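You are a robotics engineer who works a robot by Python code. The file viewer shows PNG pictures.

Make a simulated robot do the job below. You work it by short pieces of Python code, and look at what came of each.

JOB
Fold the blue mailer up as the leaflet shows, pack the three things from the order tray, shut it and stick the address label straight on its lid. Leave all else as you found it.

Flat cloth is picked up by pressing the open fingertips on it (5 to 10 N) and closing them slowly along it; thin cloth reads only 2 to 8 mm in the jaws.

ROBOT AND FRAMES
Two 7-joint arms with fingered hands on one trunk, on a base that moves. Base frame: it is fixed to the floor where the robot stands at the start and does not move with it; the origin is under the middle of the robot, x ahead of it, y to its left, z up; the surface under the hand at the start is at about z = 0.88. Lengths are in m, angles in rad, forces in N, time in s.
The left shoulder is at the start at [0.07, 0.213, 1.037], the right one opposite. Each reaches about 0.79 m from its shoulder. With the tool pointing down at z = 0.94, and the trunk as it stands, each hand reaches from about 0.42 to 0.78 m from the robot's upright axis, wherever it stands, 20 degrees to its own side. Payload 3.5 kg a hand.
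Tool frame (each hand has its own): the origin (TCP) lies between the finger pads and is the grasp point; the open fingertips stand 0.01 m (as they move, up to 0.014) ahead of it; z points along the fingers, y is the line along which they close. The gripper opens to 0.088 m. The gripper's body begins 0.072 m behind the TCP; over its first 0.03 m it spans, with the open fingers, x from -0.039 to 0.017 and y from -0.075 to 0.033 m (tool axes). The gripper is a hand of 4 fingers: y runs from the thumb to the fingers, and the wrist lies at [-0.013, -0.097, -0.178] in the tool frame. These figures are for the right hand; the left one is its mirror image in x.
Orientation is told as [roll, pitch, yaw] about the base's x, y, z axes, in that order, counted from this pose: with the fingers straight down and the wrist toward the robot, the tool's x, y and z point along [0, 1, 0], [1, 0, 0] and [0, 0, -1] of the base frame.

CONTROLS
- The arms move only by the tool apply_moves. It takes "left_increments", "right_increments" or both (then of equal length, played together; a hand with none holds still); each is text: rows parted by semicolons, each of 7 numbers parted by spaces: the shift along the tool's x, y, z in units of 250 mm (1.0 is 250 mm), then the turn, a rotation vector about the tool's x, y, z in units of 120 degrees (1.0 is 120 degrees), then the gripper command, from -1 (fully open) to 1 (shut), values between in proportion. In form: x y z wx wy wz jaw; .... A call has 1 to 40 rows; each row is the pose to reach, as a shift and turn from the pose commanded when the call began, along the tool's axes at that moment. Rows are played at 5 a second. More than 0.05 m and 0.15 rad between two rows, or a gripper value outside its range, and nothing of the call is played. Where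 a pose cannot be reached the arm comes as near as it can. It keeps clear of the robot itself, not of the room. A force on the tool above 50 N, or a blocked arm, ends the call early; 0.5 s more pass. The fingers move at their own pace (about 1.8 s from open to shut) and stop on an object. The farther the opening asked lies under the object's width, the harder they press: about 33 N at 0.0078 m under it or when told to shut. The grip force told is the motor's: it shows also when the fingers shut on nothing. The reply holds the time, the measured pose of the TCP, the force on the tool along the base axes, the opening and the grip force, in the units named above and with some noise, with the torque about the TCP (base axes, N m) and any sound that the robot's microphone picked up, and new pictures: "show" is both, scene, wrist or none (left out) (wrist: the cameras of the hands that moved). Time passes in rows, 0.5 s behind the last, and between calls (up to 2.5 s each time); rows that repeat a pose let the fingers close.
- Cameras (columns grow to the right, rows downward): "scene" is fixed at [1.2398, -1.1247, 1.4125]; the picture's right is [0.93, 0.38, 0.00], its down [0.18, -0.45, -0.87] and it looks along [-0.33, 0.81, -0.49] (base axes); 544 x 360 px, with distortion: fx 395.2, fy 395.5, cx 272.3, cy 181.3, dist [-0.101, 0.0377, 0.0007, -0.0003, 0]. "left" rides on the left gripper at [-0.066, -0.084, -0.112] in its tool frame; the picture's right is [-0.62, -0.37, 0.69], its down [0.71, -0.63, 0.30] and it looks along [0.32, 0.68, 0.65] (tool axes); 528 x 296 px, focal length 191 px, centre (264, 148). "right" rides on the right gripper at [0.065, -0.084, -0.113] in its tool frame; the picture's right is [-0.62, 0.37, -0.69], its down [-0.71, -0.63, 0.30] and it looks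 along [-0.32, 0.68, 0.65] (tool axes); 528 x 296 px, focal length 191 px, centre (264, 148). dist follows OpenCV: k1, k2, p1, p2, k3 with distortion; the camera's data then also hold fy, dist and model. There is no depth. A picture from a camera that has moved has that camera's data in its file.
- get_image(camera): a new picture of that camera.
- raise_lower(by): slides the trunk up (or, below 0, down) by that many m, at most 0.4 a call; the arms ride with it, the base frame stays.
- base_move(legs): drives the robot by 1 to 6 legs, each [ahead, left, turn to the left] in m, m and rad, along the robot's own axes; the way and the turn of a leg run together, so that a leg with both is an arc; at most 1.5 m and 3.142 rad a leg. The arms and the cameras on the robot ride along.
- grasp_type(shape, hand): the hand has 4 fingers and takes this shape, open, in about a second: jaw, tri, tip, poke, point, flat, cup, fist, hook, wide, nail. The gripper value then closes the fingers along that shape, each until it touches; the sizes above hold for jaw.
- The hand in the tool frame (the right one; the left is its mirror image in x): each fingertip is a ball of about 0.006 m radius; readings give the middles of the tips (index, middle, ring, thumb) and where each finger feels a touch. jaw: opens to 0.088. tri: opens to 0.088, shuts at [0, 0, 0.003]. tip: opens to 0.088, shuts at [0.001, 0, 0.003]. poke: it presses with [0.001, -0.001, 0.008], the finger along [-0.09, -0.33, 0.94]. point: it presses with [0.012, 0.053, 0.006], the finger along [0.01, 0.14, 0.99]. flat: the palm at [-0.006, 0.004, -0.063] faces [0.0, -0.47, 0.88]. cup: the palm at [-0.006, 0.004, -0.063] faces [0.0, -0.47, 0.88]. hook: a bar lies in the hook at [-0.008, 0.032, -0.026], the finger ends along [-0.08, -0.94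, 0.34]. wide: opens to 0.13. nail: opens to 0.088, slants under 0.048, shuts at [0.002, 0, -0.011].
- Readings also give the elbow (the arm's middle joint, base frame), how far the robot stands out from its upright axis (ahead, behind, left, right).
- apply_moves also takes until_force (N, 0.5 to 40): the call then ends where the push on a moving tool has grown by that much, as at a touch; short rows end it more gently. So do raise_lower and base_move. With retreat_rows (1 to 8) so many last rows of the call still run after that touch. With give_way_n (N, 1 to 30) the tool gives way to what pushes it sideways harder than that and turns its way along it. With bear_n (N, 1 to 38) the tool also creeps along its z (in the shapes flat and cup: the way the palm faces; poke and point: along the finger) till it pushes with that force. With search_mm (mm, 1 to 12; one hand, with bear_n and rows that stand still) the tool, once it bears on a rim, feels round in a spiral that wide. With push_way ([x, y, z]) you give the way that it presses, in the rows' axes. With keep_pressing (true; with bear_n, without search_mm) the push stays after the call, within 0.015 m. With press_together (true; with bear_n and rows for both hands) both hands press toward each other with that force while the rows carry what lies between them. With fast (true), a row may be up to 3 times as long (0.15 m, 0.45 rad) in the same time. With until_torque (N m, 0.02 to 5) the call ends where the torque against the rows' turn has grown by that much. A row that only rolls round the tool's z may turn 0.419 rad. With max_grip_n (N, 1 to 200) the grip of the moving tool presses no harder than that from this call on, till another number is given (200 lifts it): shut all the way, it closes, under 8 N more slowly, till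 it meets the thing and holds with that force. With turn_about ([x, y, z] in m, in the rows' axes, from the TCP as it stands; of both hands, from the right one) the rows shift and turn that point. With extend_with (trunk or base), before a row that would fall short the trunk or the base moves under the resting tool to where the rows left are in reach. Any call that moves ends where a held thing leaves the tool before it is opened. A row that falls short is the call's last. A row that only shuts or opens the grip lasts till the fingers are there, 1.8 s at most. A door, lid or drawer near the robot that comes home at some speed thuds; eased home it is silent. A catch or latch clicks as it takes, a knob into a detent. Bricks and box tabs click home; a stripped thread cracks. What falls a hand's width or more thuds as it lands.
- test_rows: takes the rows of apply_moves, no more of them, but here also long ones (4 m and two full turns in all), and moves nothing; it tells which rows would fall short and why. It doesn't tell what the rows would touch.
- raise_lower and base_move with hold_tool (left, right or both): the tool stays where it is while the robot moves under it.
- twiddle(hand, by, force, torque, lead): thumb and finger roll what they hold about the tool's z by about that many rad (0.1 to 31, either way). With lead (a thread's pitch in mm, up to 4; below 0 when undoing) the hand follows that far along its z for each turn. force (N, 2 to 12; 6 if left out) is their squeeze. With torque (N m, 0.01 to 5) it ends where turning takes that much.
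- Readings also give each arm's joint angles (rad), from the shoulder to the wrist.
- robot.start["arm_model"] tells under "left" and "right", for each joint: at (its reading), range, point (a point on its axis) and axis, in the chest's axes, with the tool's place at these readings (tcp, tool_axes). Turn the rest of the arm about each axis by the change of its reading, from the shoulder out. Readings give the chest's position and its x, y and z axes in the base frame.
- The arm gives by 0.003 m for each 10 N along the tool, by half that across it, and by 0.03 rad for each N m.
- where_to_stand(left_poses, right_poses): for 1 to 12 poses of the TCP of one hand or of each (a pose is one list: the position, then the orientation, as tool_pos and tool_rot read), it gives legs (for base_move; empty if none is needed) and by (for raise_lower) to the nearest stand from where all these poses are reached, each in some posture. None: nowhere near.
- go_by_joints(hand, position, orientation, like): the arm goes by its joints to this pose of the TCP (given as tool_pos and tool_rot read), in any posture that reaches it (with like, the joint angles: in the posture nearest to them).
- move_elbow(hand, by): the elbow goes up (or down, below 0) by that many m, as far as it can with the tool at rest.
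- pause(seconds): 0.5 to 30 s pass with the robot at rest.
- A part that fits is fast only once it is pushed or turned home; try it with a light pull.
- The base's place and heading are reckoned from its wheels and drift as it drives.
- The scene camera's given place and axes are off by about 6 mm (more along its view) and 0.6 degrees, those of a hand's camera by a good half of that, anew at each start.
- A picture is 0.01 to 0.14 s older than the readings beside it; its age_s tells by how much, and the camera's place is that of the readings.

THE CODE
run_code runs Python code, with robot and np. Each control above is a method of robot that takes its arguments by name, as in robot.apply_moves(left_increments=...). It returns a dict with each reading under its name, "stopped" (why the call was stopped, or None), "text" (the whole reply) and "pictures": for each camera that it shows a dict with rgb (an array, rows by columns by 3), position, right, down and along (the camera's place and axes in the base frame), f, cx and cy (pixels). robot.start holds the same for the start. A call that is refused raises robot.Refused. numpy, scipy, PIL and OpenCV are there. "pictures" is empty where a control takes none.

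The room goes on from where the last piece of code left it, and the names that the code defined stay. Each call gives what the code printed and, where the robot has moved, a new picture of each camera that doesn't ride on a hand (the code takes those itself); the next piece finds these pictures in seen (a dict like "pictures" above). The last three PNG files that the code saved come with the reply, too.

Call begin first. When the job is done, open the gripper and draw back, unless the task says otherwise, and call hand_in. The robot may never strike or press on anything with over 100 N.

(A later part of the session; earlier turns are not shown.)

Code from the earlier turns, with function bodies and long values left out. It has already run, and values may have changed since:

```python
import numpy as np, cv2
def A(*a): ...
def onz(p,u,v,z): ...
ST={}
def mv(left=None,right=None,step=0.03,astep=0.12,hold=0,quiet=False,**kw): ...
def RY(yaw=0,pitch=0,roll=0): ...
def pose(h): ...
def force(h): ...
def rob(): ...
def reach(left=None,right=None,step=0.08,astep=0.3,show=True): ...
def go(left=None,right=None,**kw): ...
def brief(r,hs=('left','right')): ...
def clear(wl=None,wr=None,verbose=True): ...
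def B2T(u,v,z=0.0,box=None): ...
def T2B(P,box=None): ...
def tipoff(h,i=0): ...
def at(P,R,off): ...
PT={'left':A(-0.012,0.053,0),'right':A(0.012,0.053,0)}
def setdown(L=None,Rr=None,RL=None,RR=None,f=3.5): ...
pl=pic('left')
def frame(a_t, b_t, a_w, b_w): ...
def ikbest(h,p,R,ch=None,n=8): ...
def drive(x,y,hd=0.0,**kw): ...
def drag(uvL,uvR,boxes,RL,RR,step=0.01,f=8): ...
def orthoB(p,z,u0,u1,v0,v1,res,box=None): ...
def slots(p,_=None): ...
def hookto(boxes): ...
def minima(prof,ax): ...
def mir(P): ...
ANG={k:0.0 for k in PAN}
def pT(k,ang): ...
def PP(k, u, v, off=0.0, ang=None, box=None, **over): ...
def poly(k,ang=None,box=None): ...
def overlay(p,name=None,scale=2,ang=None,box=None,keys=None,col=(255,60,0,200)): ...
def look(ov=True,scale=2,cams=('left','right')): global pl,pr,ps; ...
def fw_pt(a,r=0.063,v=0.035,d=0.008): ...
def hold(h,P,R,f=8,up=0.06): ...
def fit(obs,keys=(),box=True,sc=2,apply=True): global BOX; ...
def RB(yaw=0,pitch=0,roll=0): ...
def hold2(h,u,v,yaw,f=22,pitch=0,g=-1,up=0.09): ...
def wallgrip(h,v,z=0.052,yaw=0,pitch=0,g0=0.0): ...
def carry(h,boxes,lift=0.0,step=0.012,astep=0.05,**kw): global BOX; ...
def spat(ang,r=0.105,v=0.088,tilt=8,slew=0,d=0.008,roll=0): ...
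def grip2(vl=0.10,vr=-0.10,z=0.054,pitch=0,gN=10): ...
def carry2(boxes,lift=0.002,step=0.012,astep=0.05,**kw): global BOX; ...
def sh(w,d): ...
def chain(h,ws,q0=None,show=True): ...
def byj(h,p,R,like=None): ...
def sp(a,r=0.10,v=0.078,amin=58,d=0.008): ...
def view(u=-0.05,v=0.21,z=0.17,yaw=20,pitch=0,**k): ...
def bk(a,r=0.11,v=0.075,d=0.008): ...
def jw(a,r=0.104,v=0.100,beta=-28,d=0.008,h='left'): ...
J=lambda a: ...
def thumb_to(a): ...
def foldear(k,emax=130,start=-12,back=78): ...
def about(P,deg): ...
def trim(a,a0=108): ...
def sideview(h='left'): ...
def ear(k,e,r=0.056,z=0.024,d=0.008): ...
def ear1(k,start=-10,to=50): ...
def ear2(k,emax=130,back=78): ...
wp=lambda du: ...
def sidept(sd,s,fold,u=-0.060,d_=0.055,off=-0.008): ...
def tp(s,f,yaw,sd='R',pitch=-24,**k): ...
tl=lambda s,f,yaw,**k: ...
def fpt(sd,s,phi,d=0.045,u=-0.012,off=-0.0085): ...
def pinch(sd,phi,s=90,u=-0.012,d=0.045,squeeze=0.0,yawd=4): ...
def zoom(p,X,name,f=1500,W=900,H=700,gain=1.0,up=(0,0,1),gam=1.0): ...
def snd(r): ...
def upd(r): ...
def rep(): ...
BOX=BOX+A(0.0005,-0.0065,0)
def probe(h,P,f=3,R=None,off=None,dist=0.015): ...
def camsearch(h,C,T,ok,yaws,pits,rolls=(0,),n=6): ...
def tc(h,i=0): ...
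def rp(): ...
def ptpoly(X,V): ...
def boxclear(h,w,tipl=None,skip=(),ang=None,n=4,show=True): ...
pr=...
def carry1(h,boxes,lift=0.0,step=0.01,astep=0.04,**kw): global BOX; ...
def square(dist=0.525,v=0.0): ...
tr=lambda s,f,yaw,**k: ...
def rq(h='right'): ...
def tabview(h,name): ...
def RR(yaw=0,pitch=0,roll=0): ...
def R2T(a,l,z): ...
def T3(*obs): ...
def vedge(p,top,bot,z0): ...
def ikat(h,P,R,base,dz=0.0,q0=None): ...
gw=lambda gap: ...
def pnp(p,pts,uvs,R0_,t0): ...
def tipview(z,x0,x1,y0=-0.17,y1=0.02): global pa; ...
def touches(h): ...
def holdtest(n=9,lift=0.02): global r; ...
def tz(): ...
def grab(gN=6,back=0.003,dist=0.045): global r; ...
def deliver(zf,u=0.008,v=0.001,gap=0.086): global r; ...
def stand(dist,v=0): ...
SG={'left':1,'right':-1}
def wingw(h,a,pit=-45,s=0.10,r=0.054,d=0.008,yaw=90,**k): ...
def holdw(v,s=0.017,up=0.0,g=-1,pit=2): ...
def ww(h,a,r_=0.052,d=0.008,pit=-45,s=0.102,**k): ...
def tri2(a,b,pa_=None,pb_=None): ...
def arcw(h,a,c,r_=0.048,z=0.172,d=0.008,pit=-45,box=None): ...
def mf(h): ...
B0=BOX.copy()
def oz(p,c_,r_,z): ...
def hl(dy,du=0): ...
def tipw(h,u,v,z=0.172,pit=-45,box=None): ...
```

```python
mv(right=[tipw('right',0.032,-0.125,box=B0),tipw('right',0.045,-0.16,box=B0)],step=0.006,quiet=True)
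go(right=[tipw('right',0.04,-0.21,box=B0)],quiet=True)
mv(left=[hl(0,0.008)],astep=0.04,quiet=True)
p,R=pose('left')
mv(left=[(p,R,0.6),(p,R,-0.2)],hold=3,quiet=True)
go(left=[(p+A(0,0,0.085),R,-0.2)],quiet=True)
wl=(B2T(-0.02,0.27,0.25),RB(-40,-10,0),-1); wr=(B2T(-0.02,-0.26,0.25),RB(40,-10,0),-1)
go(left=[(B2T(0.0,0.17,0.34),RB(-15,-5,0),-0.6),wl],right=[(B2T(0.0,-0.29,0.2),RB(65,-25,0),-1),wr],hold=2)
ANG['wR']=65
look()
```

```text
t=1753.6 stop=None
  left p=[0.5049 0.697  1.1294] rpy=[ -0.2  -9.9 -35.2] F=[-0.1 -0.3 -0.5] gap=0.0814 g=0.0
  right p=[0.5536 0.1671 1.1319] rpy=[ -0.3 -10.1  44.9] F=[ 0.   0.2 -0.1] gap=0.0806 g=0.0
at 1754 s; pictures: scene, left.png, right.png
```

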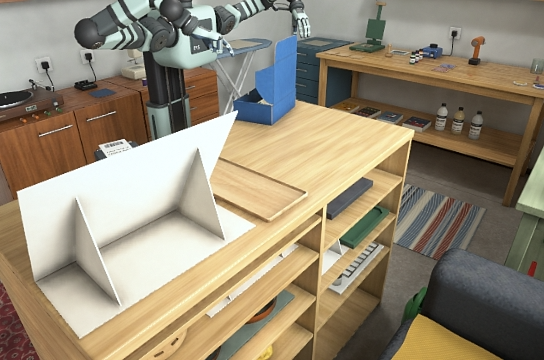

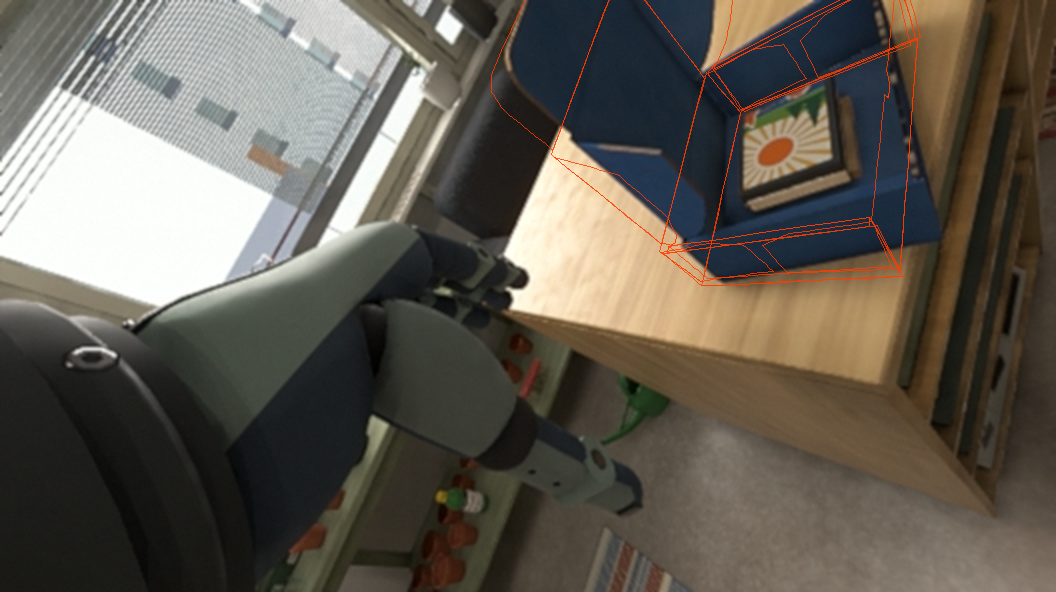

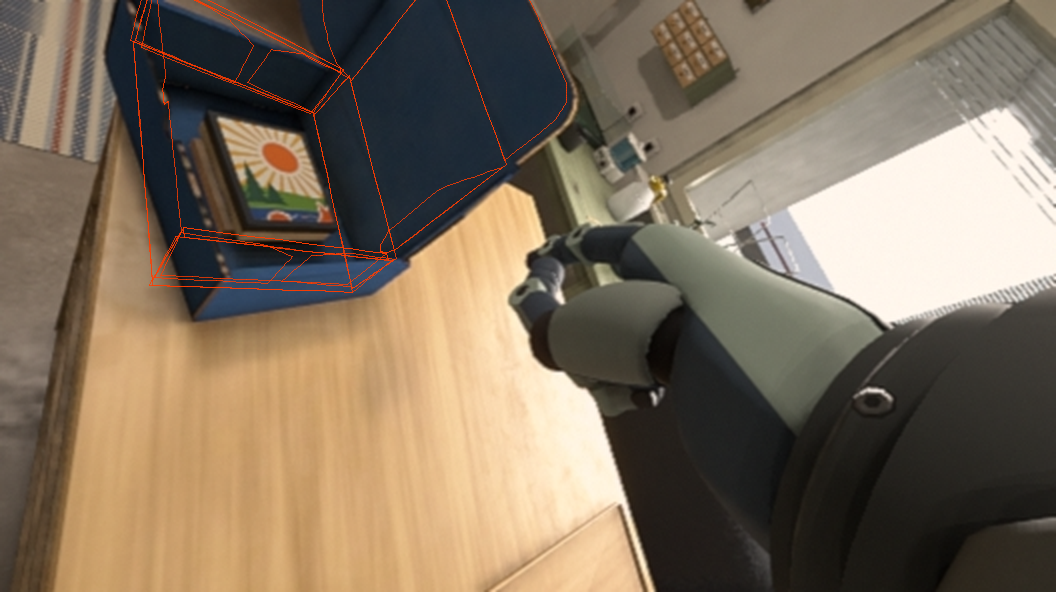

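```python
obs=[(pl,'floor',0.077,0.119,723,281),(pl,'floor',-0.077,0.119,940,241),(pl,'lid',0.296,0.106,571,137),(pl,'wL',0.269,0.171,662,152),(pl,'B',0.149,-0.114,708,70),
(pr,'floor',-0.077,-0.119,196,320),(pr,'floor',0.077,-0.119,370,296),(pr,'lid',0.296,-0.106,515,165),(pr,'B',0.149,-0.114,409,262),(pr,'B',0.149,0.114,345,72)]
fit(obs,keys=('lid','wL'))
overlay(pl,'left.png');overlay(pr,'right.png')
print(B2T(-0.077,0.119),B2T(-0.077,-0.119))
```

```text
box [ 0.553   0.4111 13.4841] {'lid': np.float64(5.2), 'wL': np.float64(66.6)} res [-1.2 -0.2 -0.5 -0.9  0.8  1.1 -0.1 -0.  -7.4  4.1 -4.8  0.  -0.7  0.1 -0.2  2.7  0.8 -0.  -5.7 -0.3]
[0.4504 0.5089 0.881 ] [0.5059 0.2774 0.881 ]
at 1754 s; pictures: left.png, right.png
```

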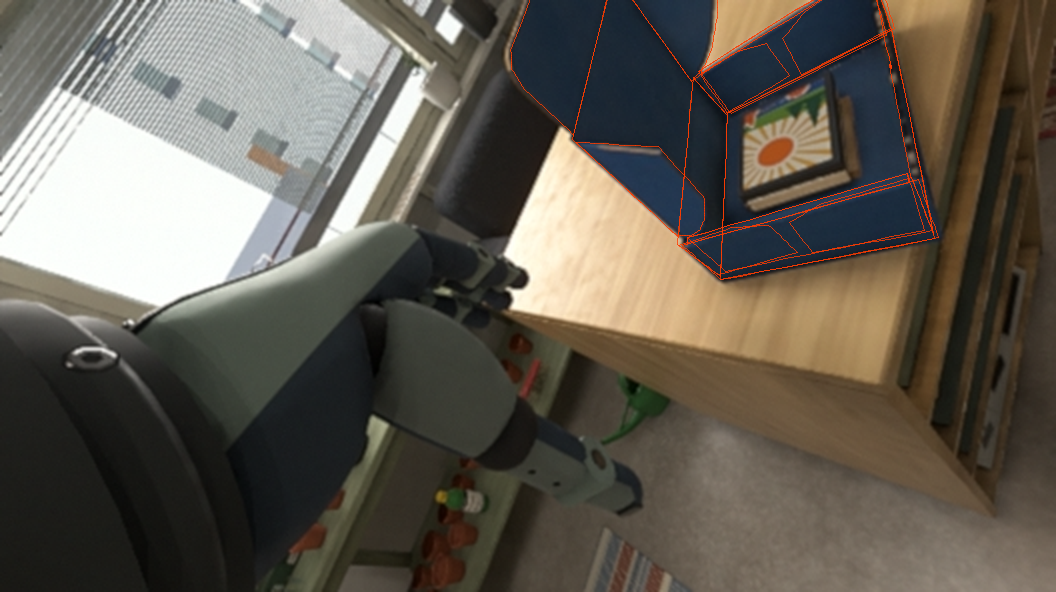

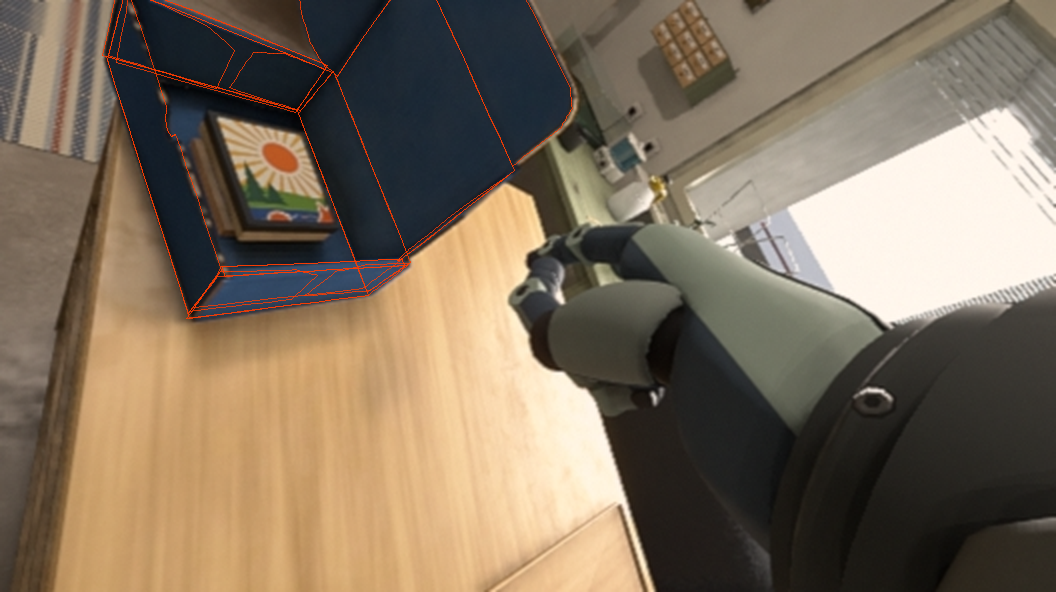

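```python
R=RB(0,-15,0)
def tp(h,P,R,g=-1): return (P-R@PT[h],R,g)
w_a=tp('right',B2T(0.03,0.035,0.15),R); w_b=tp('right',B2T(0.066,0.035,0.061),R)
boxclear('right',w_b); boxclear('right',w_a); clear(None,w_b)
go(right=[(B2T(-0.04,-0.12,0.27),RB(15,-12,0),-1),tp('right',B2T(0.02,0.035,0.25),R),w_a],quiet=True)
r=go(right=[w_b],until_force=4,hold=1)
P0=B2T(0.066,0.035,0.061)
for d in (0.02,0.04,0.055):
    r=mv(right=[tp('right',P0+A(d*0.995,d*0.1,0),R)],step=0.005,quiet=True,until_force=5)
    print(d,r['stopped'],force('right').round(1),touches('right'))
p,R=pose('right')
go(right=[(p+A(-0.02,0,0.01),R,-1),(p+A(-0.045,0,0.10),R,-1),(p+A(-0.05,0,0.19),R,-1),(B2T(-0.0,-0.12,0.27),RB(15,-12,0),-1),(B2T(0.02,-0.26,0.25),RB(35,-10,0),-1)],quiet=True,hold=1)
go(left=[(B2T(0.03,0.26,0.25),RB(-45,-10,0),-1)],quiet=True,hold=2)
look()
```

```text
right ik 0.000 [(0.013, 'f0b', 'B'), (0.018, 'f0b', 'lid'), (0.021, 'th1', 'F'), (0.023, 'f0a', 'lid')]
right ik 0.000 [(0.05, 'f0b', 'lid'), (0.059, 'f0a', 'lid'), (0.073, 'f0a', 'tk'), (0.074, 'f0b', 'tk')]
left ik err 0.0000 q [ 2.64  1.38  1.02  2.09  1.05 -0.39 -1.38] lowest 0.274 th1
right ik err 0.0000 q [ 1.87 -0.02  1.09  2.08  1.41  0.79  0.53] lowest 0.065 th1
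hand-hand [(np.float64(0.216), 'f0b', 'cam'), (np.float64(0.225), 'cam', 'fore'), (np.float64(0.227), 'f1b', 'cam')]
t=1764.6 stop=None
  right p=[0.5611 0.4337 0.9247] rpy=[ -0.2 -14.8  13.5] F=[-0.1 -1.  -0.4] gap=0.0806 g=0.1
0.02 None [-1.3 -0.6  0.8] [[0.6312, 0.4616, 0.9359], None, None, None]
0.04 None [-1.  -0.3  1. ] [[0.6526, 0.4623, 0.9387], None, None, None]
0.055 None [-1.6  0.2 -0.6] [[0.6657, 0.4624, 0.9367], None, None, None]
at 1775 s; pictures: scene, left.png, right.png
```

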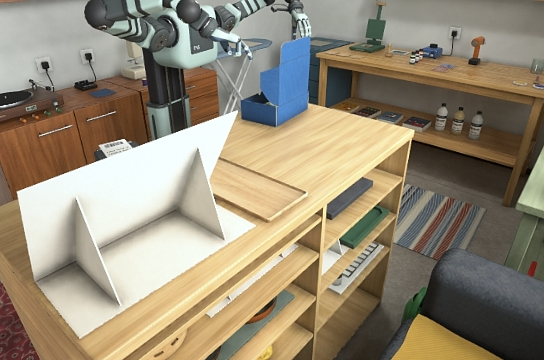

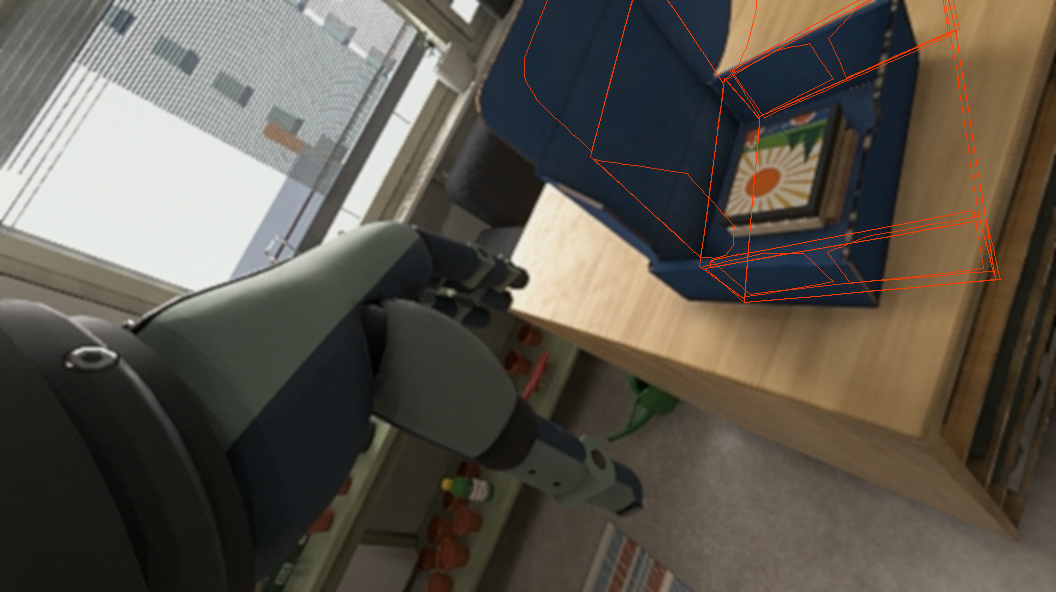

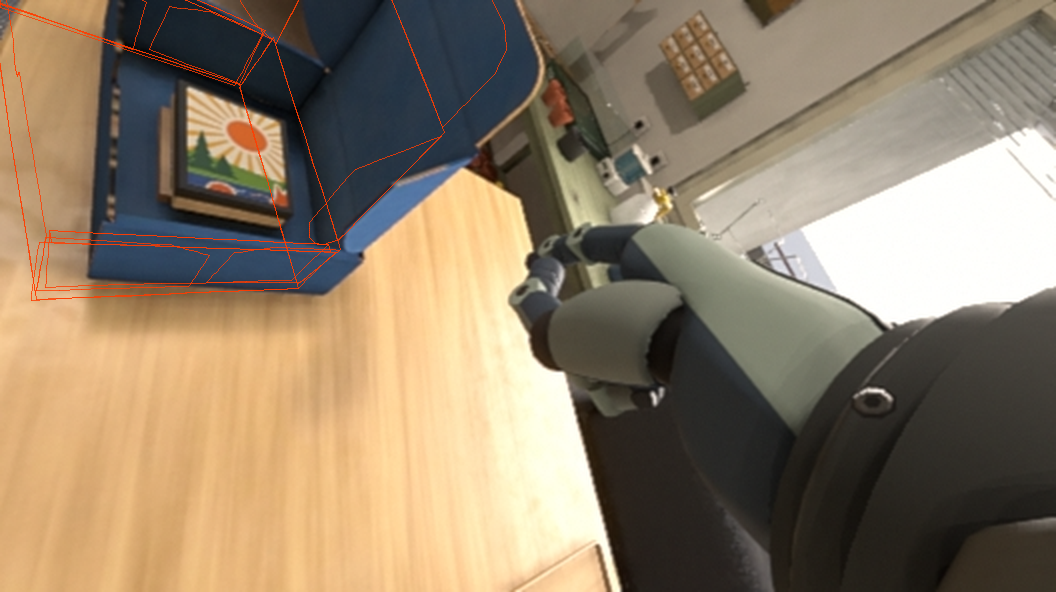

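```python
obs=[(pl,'floor',0.077,0.119,690,298),(pl,'floor',-0.077,0.119,878,305),(pl,'B',0.149,0.114,652,262),(pl,'lid',0.296,0.106,540,175),(pl,'wL',0.269,0.171,603,207),(pl,'B',0.149,-0.114,715,78),
(pr,'floor',-0.077,-0.119,90,276),(pr,'floor',0.077,-0.119,323,294),(pr,'lid',0.296,-0.106,476,148),(pr,'wR',0.269,-0.171,393,185),(pr,'B',0.149,-0.114,362,256),(pr,'B',0.149,0.114,328,70)]
fit(obs,keys=('lid','wL','wR','B'))
overlay(pl,'left.png');overlay(pr,'right.png')
print(B2T(-0.077,0.119),B2T(-0.077,-0.119),T2B(A(rob()[0],rob()[1],0.881)))
def tkw(a,hp_,lid=None,r_=0.042,v=0.0,g=1):
    lid=ANG['lid'] if lid is None else lid
    P=PP('tk',0.296+r_,v,tk=a,lid=lid)
    R=RB(0,-hp_,0)
    return (P-R@A(0,0,0.002),R,g)
for a,hp_,ld in [(0,0,ANG['lid']),(30,40,0),(60,60,-5),(90,70,-10),(105,75,-12)]:
    w=tkw(a,hp_,ld); print(a,T2B(w[0]))
    boxclear('left',w,ang=dict(ANG,tk=a,lid=ld),skip=('tk',)); clear(w,None)
```

```text
box [0.5922 0.4229 5.0313] {'lid': np.float64(-3.9), 'wL': np.float64(64.3), 'wR': np.float64(60.5), 'B': np.float64(90.7)} res [-0.7  1.1 -0.3  0.9  0.   1.8  0.2 -0.7  0.1  0.  -2.3  1.7 -1.3  1.1  0.9  0.6 -0.1  2.8 -0.   0.  -0.7  0.5 -0.3 -0.8]
[0.505  0.5347 0.881 ] [0.5259 0.2976 0.881 ] [-0.4836 -0.0049  0.    ]
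0 [0.0867 0.     0.2637]
left ik 0.000 [(0.057, 'th2', 'lid'), (0.059, 'f0b', 'lid'), (0.06, 'f1b', 'lid'), (0.061, 'f2b', 'lid')]
left ik err 0.0000 q [ 2.3  -0.02  1.15  1.26  1.16 -0.22 -0.3 ] lowest 0.297 th1
right ik err 0.0000 q [ 2.66  1.19  0.81  1.88  0.84 -0.42 -1.39] lowest 0.278 th1
hand-hand [(np.float64(0.152), 'cam', 'palm1'), (np.float64(0.154), 'cam', 'f0a'), (np.float64(0.156), 'cam', 'f0b')]
30 [0.0516 0.     0.2576]
left ik 0.000 [(0.053, 'th2', 'lid'), (0.062, 'f0b', 'lid'), (0.063, 'f1b', 'lid'), (0.064, 'f2b', 'lid')]
left ik err 0.0000 q [ 2.36 -0.05  1.12  1.98  1.38  0.69  0.5 ] lowest 0.254 th1
right ik err 0.0000 q [ 2.66  1.19  0.81  1.88  0.84 -0.42 -1.39] lowest 0.278 th1
hand-hand [(np.float64(0.168), 'cam', 'th2'), (np.float64(0.172), 'cam', 'f0b'), (np.float64(0.172), 'cam', 'cam')]
60 [ 0.0507 -0.      0.2442]
left ik 0.000 [(0.051, 'th2', 'lid'), (0.06, 'f0b', 'lid'), (0.061, 'f1b', 'lid'), (0.061, 'f2b', 'lid')]
left ik err 0.0000 q [ 1.72  0.33  1.34  2.11  0.33  1.75 -1.02] lowest 0.197 cam
right ik err 0.0000 q [ 2.66  1.19  0.81  1.88  0.84 -0.42 -1.39] lowest 0.278 th1
hand-hand [(np.float64(0.175), 'cam', 'f0b'), (np.float64(0.176), 'cam', 'th2'), (np.float64(0.185), 'cam', 'f0a')]
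90 [0.0565 0.     0.2255]
left ik 0.000 [(0.044, 'th2', 'lid'), (0.051, 'f0b', 'lid'), (0.052, 'f1b', 'lid'), (0.053, 'f2b', 'lid')]
left ik err 0.0000 q [ 1.84  0.17  1.06  2.02  0.44  1.88 -0.64] lowest 0.148 fore0
right ik err 0.0000 q [ 2.66  1.19  0.81  1.88  0.84 -0.42 -1.39] lowest 0.278 th1
hand-hand [(np.float64(0.179), 'cam', 'f0b'), (np.float64(0.185), 'cam', 'th2'), (np.float64(0.194), 'cam', 'f0a')]
105 [0.0611 0.     0.215 ]
left ik 0.000 [(0.037, 'th2', 'lid'), (0.046, 'f0b', 'lid'), (0.047, 'f1b', 'lid'), (0.048, 'f2b', 'lid')]
left ik err 0.0000 q [ 1.84  0.09  0.95  1.96  0.47  1.95 -0.5 ] lowest 0.12 fore0
right ik err 0.0000 q [ 2.66  1.19  0.81  1.88  0.84 -0.42 -1.39] lowest 0.278 th1
hand-hand [(np.float64(0.183), 'cam', 'f0b'), (np.float64(0.192), 'cam', 'th2'), (np.float64(0.199), 'palm1', 'f0b')]
at 1775 s; pictures: left.png, right.png
```

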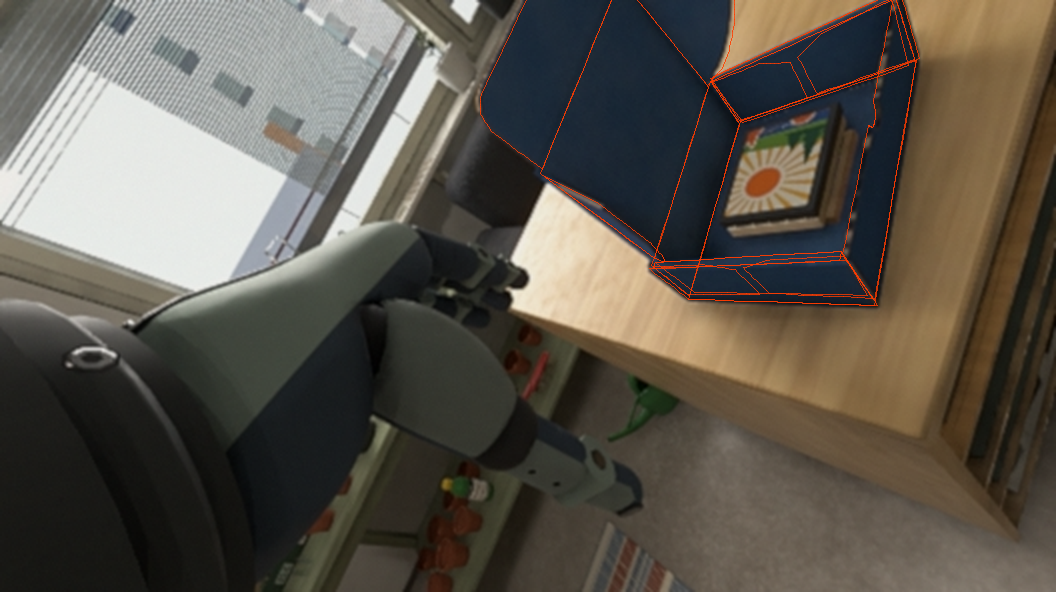

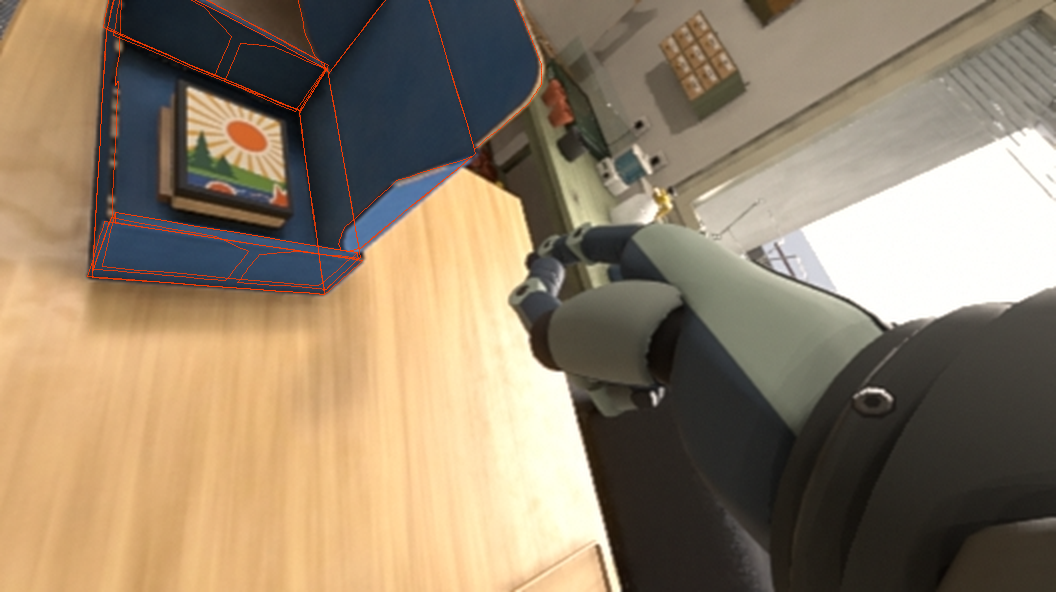

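```python
lid0=ANG['lid']
w=tkw(0,-3,lid0,g=-0.3)
go(right=[(B2T(0.03,-0.29,0.22),RB(65,-25,0),-1),tipw('right',0.07,-0.23,z=0.19)],left=[(B2T(0.03,0.16,0.345),RB(-15,-5,0),-0.6),(w[0]+A(0,0,0.06),w[1],-0.3)],quiet=True)
go(left=[w],until_force=4,hold=1,quiet=True)
r=mv(left=[(w[0],w[1],0.6),(w[0],w[1],1)],max_grip_n=24,hold=4)
path=[tkw(10,17,lid0),tkw(25,35,lid0-2),tkw(40,48,lid0-4),tkw(55,55,lid0-7),tkw(75,60,lid0-10),tkw(90,62,lid0-12),tkw(105,64,lid0-13)]
print(reach(left=path))
look()
```

```text
t=1787.3 stop=None
  left p=[0.6777 0.4317 1.145 ] rpy=[-0.1  3.   4.9] F=[-0.1  1.4  0.2] gap=0.0000 g=24.3
  | left_touch: [[-0.0053, -0.001, 0.0033], [0.0107, -0.0012, 0.0034], [0.0231, -0.0019, 0.0001], [0.0, -0.0046, 0.002]]
left hand would fall short: row 6, 7, 8, 9 (row 6: the arm would meet the robot's body; short by 0.003 m and 0.052 rad; another posture of the arm reaches the last pose; with extend_with the robot looks for a place from which the rows are in reach)
False
at 1787 s; pictures: scene, left.png, right.png
```

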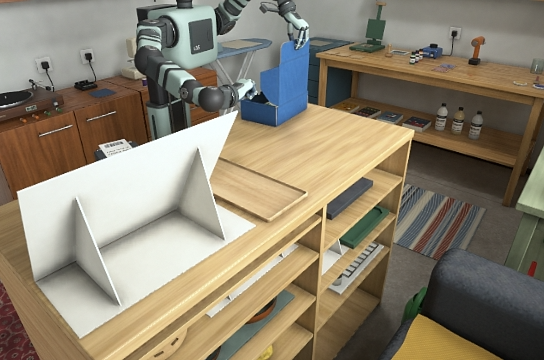

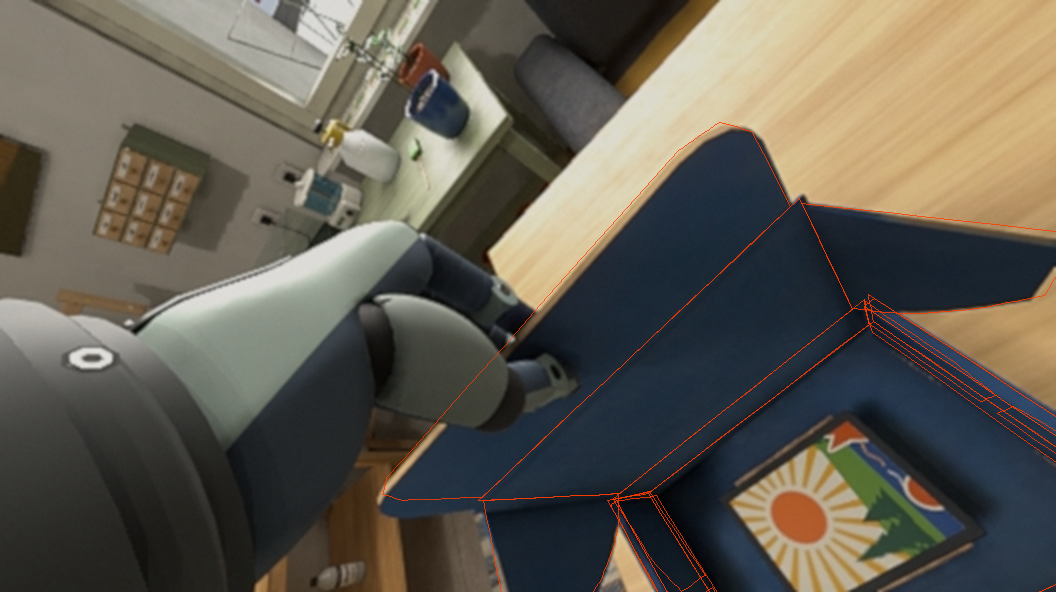

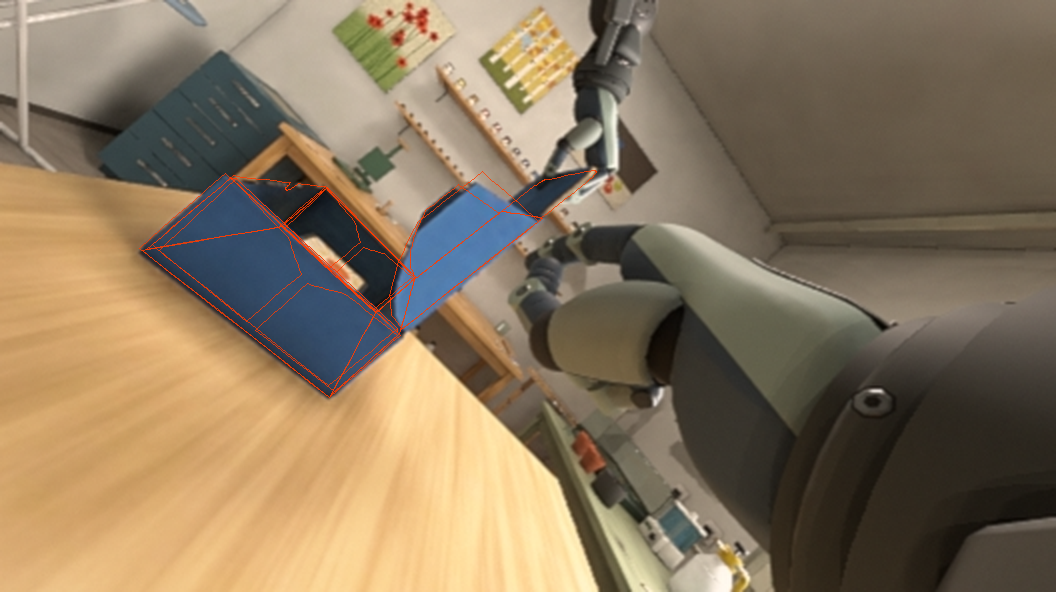

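```python
print(ST['left_elbow'],ST['left_joint angles'])
for pm in (42,46,50):
    path=[tkw(10,17,lid0),tkw(25,35,lid0-2),tkw(40,pm,lid0-4),tkw(55,pm,lid0-7),tkw(75,pm,lid0-10),tkw(90,pm,lid0-12),tkw(105,pm,lid0-13)]
    print(pm,reach(left=path))
```

```text
[0.5339, 0.4541, 1.3728] [2.332, -0.024, 1.107, 1.243, 1.145, -0.309, -0.307]
42 True
46 True
left hand would fall short: row 9 (row 9: the arm would meet the robot's body; short by 0.004 m and 0.0 rad; another posture of the arm reaches the last pose; with extend_with the robot looks for a place from which the rows are in reach)
50 False
at 1787 s; pictures: scene
```

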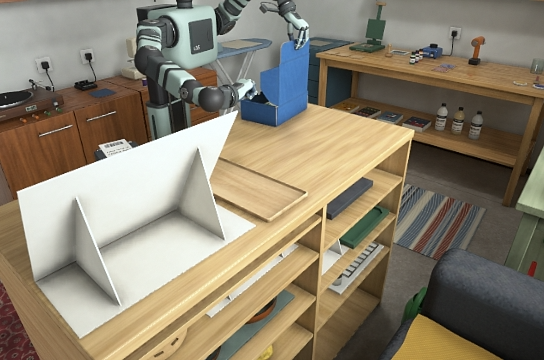

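```python
for w in [tkw(10,17,lid0),tkw(25,35,lid0-2)]:
    r=mv(left=[w],step=0.006,astep=0.05,quiet=True,hold=1)
    print(r['stopped'],force('left').round(1),np.round(ST['left_moment'],2),ST['left_finger_gap'],ST['left_joint angles'])
ANG['tk']=25; ANG['lid']=lid0-2
look()
```

```text
None [-0.7 -0.1 -0.4] [ 0.07  0.11 -0.12] 0.0 [2.382, 0.073, 1.148, 1.67, 1.112, 0.178, -0.016]
None [-0.7 -1.1  4. ] [ 0.11  0.25 -0.05] 0.0 [2.389, 0.014, 1.089, 1.892, 1.204, 0.578, 0.283]
at 1791 s; pictures: scene, left.png, right.png
```

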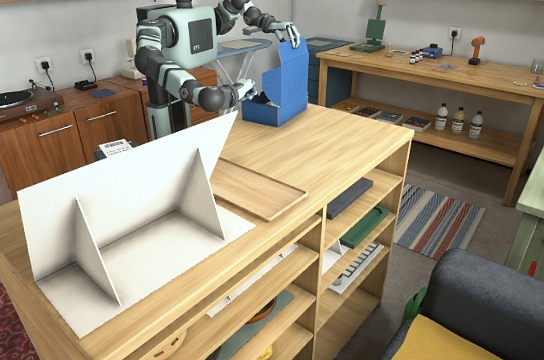

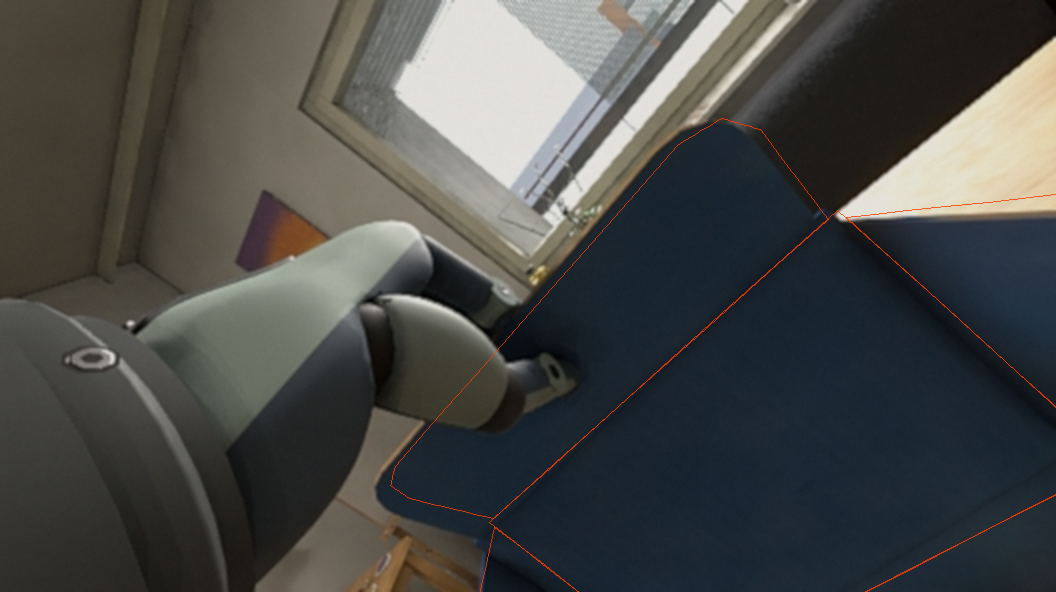

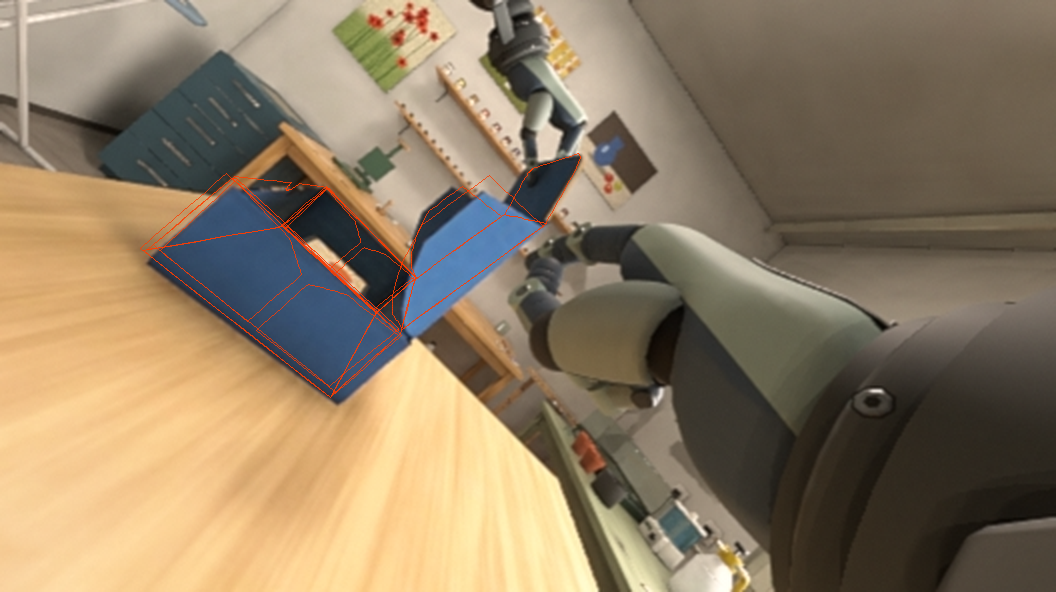

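```python
print(ST['left_elbow'])
r=robot.move_elbow(hand='left',by=-0.1); upd(r); brief(r,('left',)); print(ST['left_elbow'],ST['left_joint angles'])
BOX[0]+=0.004
for pm in (50,58,66):
    path=[tkw(40,48,lid0-4),tkw(55,min(pm,55),lid0-7),tkw(75,pm,lid0-10),tkw(90,pm,lid0-12),tkw(105,pm,lid0-13)]
    print(pm,reach(left=path))
```

```text
[0.5267, 0.4653, 1.3894]
t=1792.0 stop=None
  left p=[0.666  0.4309 1.1432] rpy=[  0.3 -35.1   5.1] F=[-1.   0.8  4.8] gap=0.0000 g=23.5
  | left_touch: [[-0.0048, 0.0004, 0.0019], [0.0086, -0.0012, 0.0031], [0.0218, -0.0005, -0.0011], [0.0, -0.0035, 0.0033]]
[0.5677, 0.484, 1.3379] [2.157, 0.112, 1.361, 1.848, 1.454, 0.728, 0.168]
50 True
left hand would fall short: row 3, 4, 5 (row 3: the arm would meet the robot's body; short by 0.014 m and 0.087 rad; another posture of the arm reaches the last pose; with extend_with the robot looks for a place from which the rows are in reach)
58 False
left hand would fall short: row 3, 4, 5 (row 3: the arm would meet the robot's body; short by 0.014 m and 0.244 rad; another posture of the arm reaches the last pose; with extend_with the robot looks for a place from which the rows are in reach)
66 False
at 1792 s; pictures: scene
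```

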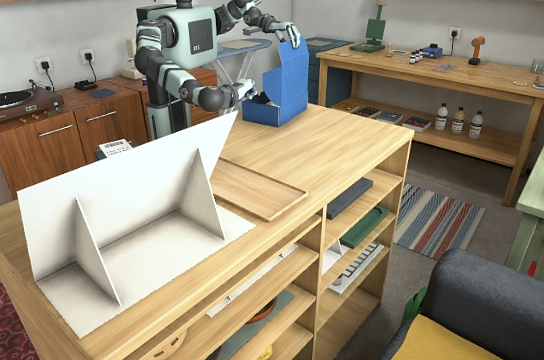

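```python
r=robot.base_move(legs=[[-0.07,0,0]],hold_tool='left'); upd(r); brief(r); print(rob(),ST['left_elbow'],ST['left_joint angles'])
for pm in (58,66,74):
    path=[tkw(40,48,lid0-4),tkw(55,min(pm,58),lid0-7),tkw(75,min(pm,68),lid0-10),tkw(90,pm,lid0-12),tkw(105,pm,lid0-13)]
    print(pm,reach(left=path))
look()
```

```text
t=1794.3 stop=None
  left p=[0.6663 0.4318 1.1433] rpy=[  0.3 -35.1   5.3] F=[-1.5 -1.7  3.9] gap=0.0000 g=23.9
  right p=[0.6288 0.1522 1.0259] rpy=[  0.2 -45.1  95.1] F=[-0.3  0.5  0.8] gap=0.0806 g=0.0
  | left_touch: [[-0.005, 0.0006, 0.0027], [0.0086, -0.0008, 0.002], [0.0215, -0.0011, -0.0005], [-0.0004, -0.0045, 0.0023]]
[0.0463 0.3637 7.6316] [0.5102, 0.5043, 1.3193] [2.089, 0.136, 1.297, 1.581, 1.134, 0.733, -0.216]
58 True
66 True
74 True
at 1794 s; pictures: scene, left.png, right.png
```

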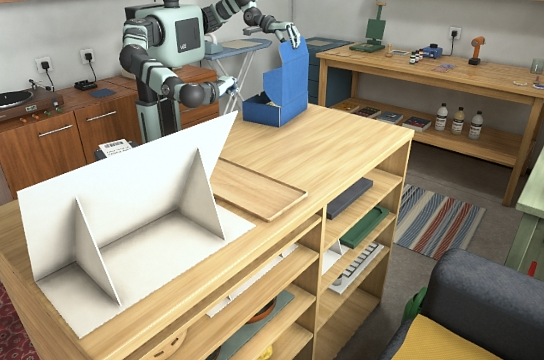

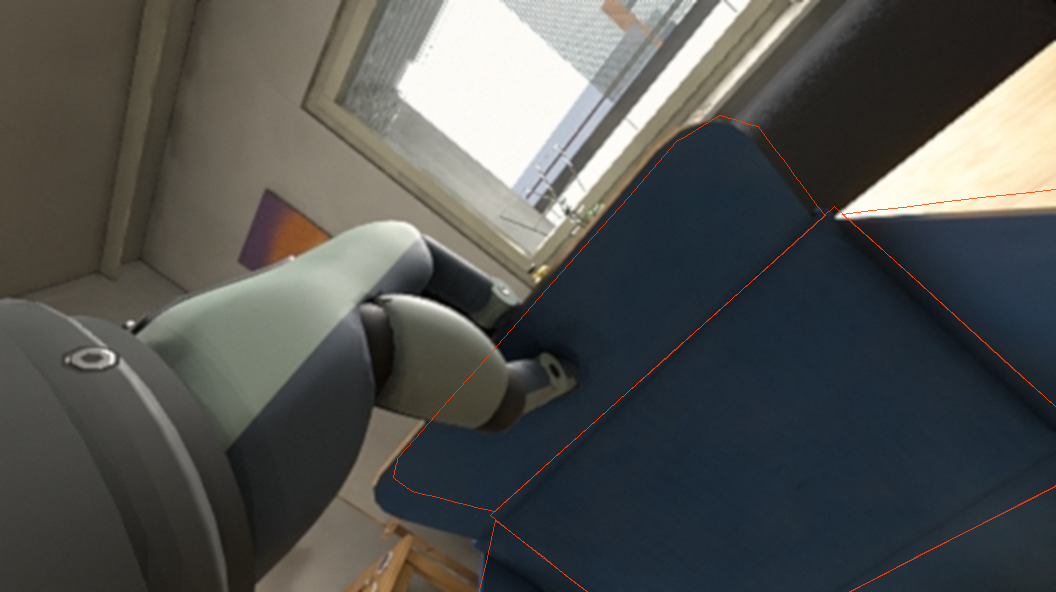

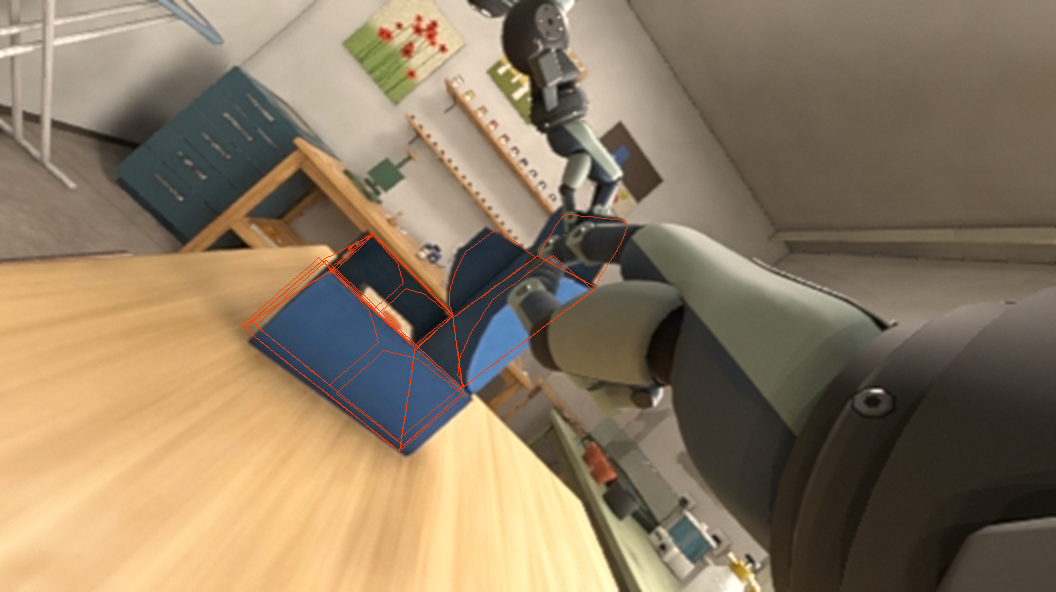

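```python
go(right=[tipw('right',0.055,-0.25,z=0.2)],quiet=True)
for w in [tkw(40,48,lid0-4),tkw(55,58,lid0-7),tkw(75,68,lid0-9),tkw(90,74,lid0-11),tkw(105,76,lid0-13)]:
    r=mv(left=[w],step=0.005,astep=0.05,quiet=True,hold=1)
    print(r['stopped'],force('left').round(1),np.round(ST['left_moment'],2),ST['left_finger_gap'],T2B(pose('left')[0]))
    if r['stopped'] or np.linalg.norm(force('left'))>14: break
ANG['tk']=105; ANG['lid']=lid0-13
look()
```

```text
right hand would fall short: row 1 (row 1: the arm is stretched; short by 0.032 m and 0.0 rad; no clear posture reaches the last pose from here; it does with the base 0.1 m ahead and 0.0 to the left; it does with the tool turned by [-0.07, -0.367, -0.367] rad about the base axes; with extend_with the robot looks for a place from which the rows are in reach)
Traceback (most recent call last):
  File "code241", line 1, in <module>
    go(right=[tipw('right',0.055,-0.25,z=0.2)],quiet=True)
    ~~^^^^^^^^^^^^^^^^^^^^^^^^^^^^^^^^^^^^^^^^^^^^^^^^^^^^
  File "code11", line 9, in go
    if not reach(left,right): raise Exception('not in reach')
                              ^^^^^^^^^^^^^^^^^^^^^^^^^^^^^^^
Exception: not in reach
at 1794 s; pictures: scene
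```

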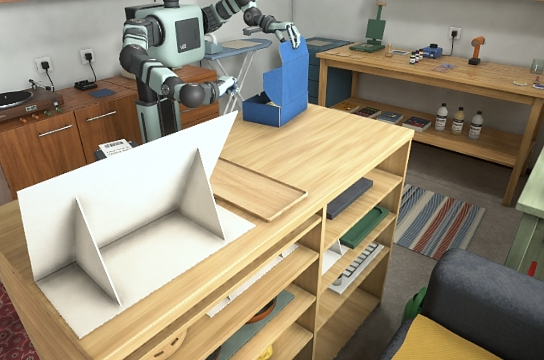

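```python
R=RB(62,-42,0)
go(right=[tp('right',B2T(0.02,-0.23,0.2),R)],quiet=True)
for w in [tkw(40,48,lid0-4),tkw(55,58,lid0-7),tkw(75,68,lid0-9),tkw(90,74,lid0-11),tkw(105,76,lid0-13)]:
    r=mv(left=[w],step=0.005,astep=0.05,quiet=True,hold=1)
    print(r['stopped'],force('left').round(1),np.round(ST['left_moment'],2),ST['left_finger_gap'],T2B(pose('left')[0]))
    if r['stopped'] or np.linalg.norm(force('left'))>14: break
ANG['tk']=105; ANG['lid']=lid0-13
look()
```

```text
None [-1.8  1.8  6.3] [ 0.08  0.22 -0.04] 0.0 [0.0697 0.0008 0.2597]
None [-0.8  3.5 10.2] [ 0.06 -0.04 -0.03] 0.0 [ 0.0701 -0.0002  0.2523]
None [-2.1  2.8  8.3] [ 0.05 -0.18  0.04] 0.0 [0.0708 0.0015 0.2328]
None [-1.5  2.6  9.3] [ 0.09 -0.22 -0.03] 0.0 [ 0.0676 -0.0003  0.2266]
None [ 0.2  2.6 16.4] [ 0.03 -0.47  0.09] 0.0 [0.0723 0.001  0.2201]
at 1802 s; pictures: scene, left.png, right.png
```

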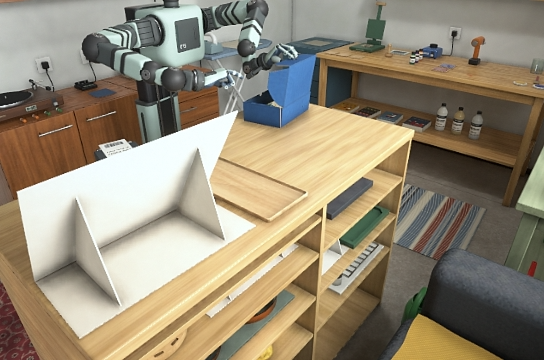

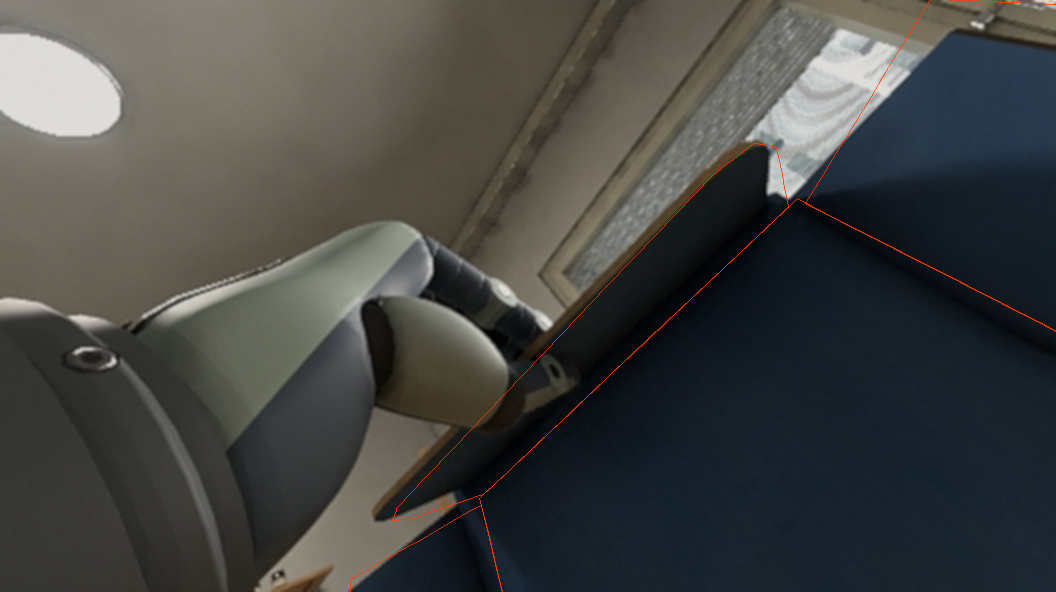

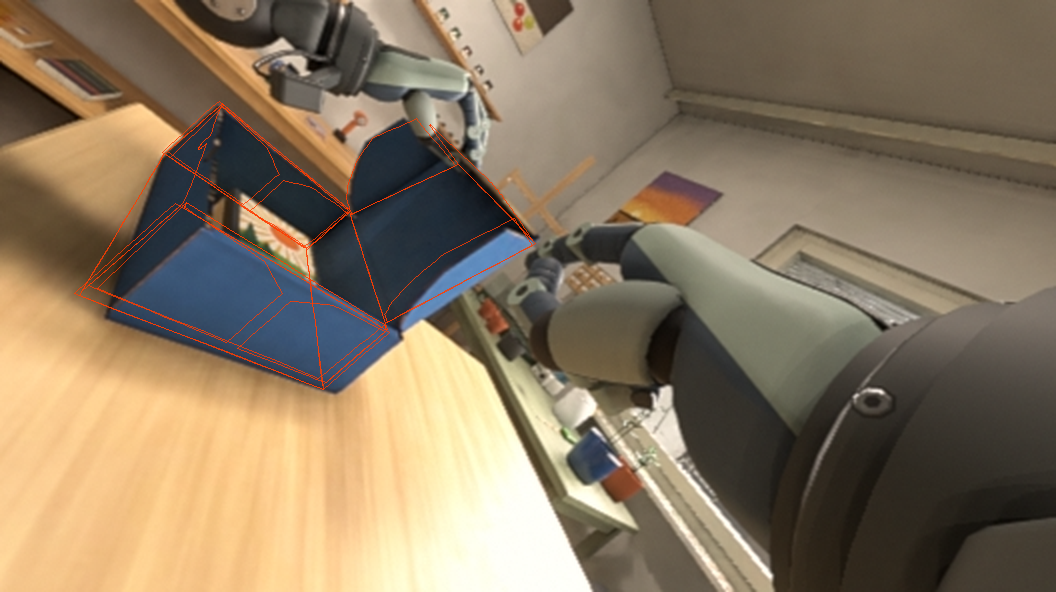

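```python
for w in [tkw(80,66,lid0-11),tkw(60,52,lid0-8)]:
    r=mv(left=[w],step=0.006,astep=0.06,quiet=True,hold=1)
    print(r['stopped'],force('left').round(1),np.round(ST['left_moment'],2),T2B(pose('left')[0]))
p,R=pose('left')
mv(left=[(p,R,0.6),(p,R,0.0)],hold=3,quiet=True)
go(left=[(p-R[:,2]*0.05,R,-0.2),(B2T(-0.03,0.08,0.33),RB(-10,-35,0),-0.6),(B2T(-0.02,0.25,0.27),RB(-38,-15,0),-1)],right=[(B2T(-0.02,-0.26,0.22),RB(50,-25,0),-1),(B2T(-0.02,-0.26,0.25),RB(42,-15,0),-1),(B2T(-0.02,-0.26,0.27),RB(40,-15,0),-1)],hold=2)
ANG['tk']=60; ANG['lid']=lid0-6
look()
```

```text
None [-0.3  4.   9.4] [-0.04 -0.25  0.  ] [ 0.0736 -0.0006  0.229 ]
None [-0.5  1.9  3.2] [ 0.   -0.13  0.04] [ 0.072  -0.0026  0.2427]
t=1811.8 stop=None
  left p=[0.5532 0.6736 1.149 ] rpy=[ -0.1 -15.2 -33.1] F=[0.5 0.4 0.1] gap=0.0858 g=0.0
  right p=[0.5971 0.1634 1.1504] rpy=[  0.1 -14.8  45.1] F=[ 0.5 -0.   0.6] gap=0.0806 g=0.0
at 1812 s; pictures: scene, left.png, right.png
```

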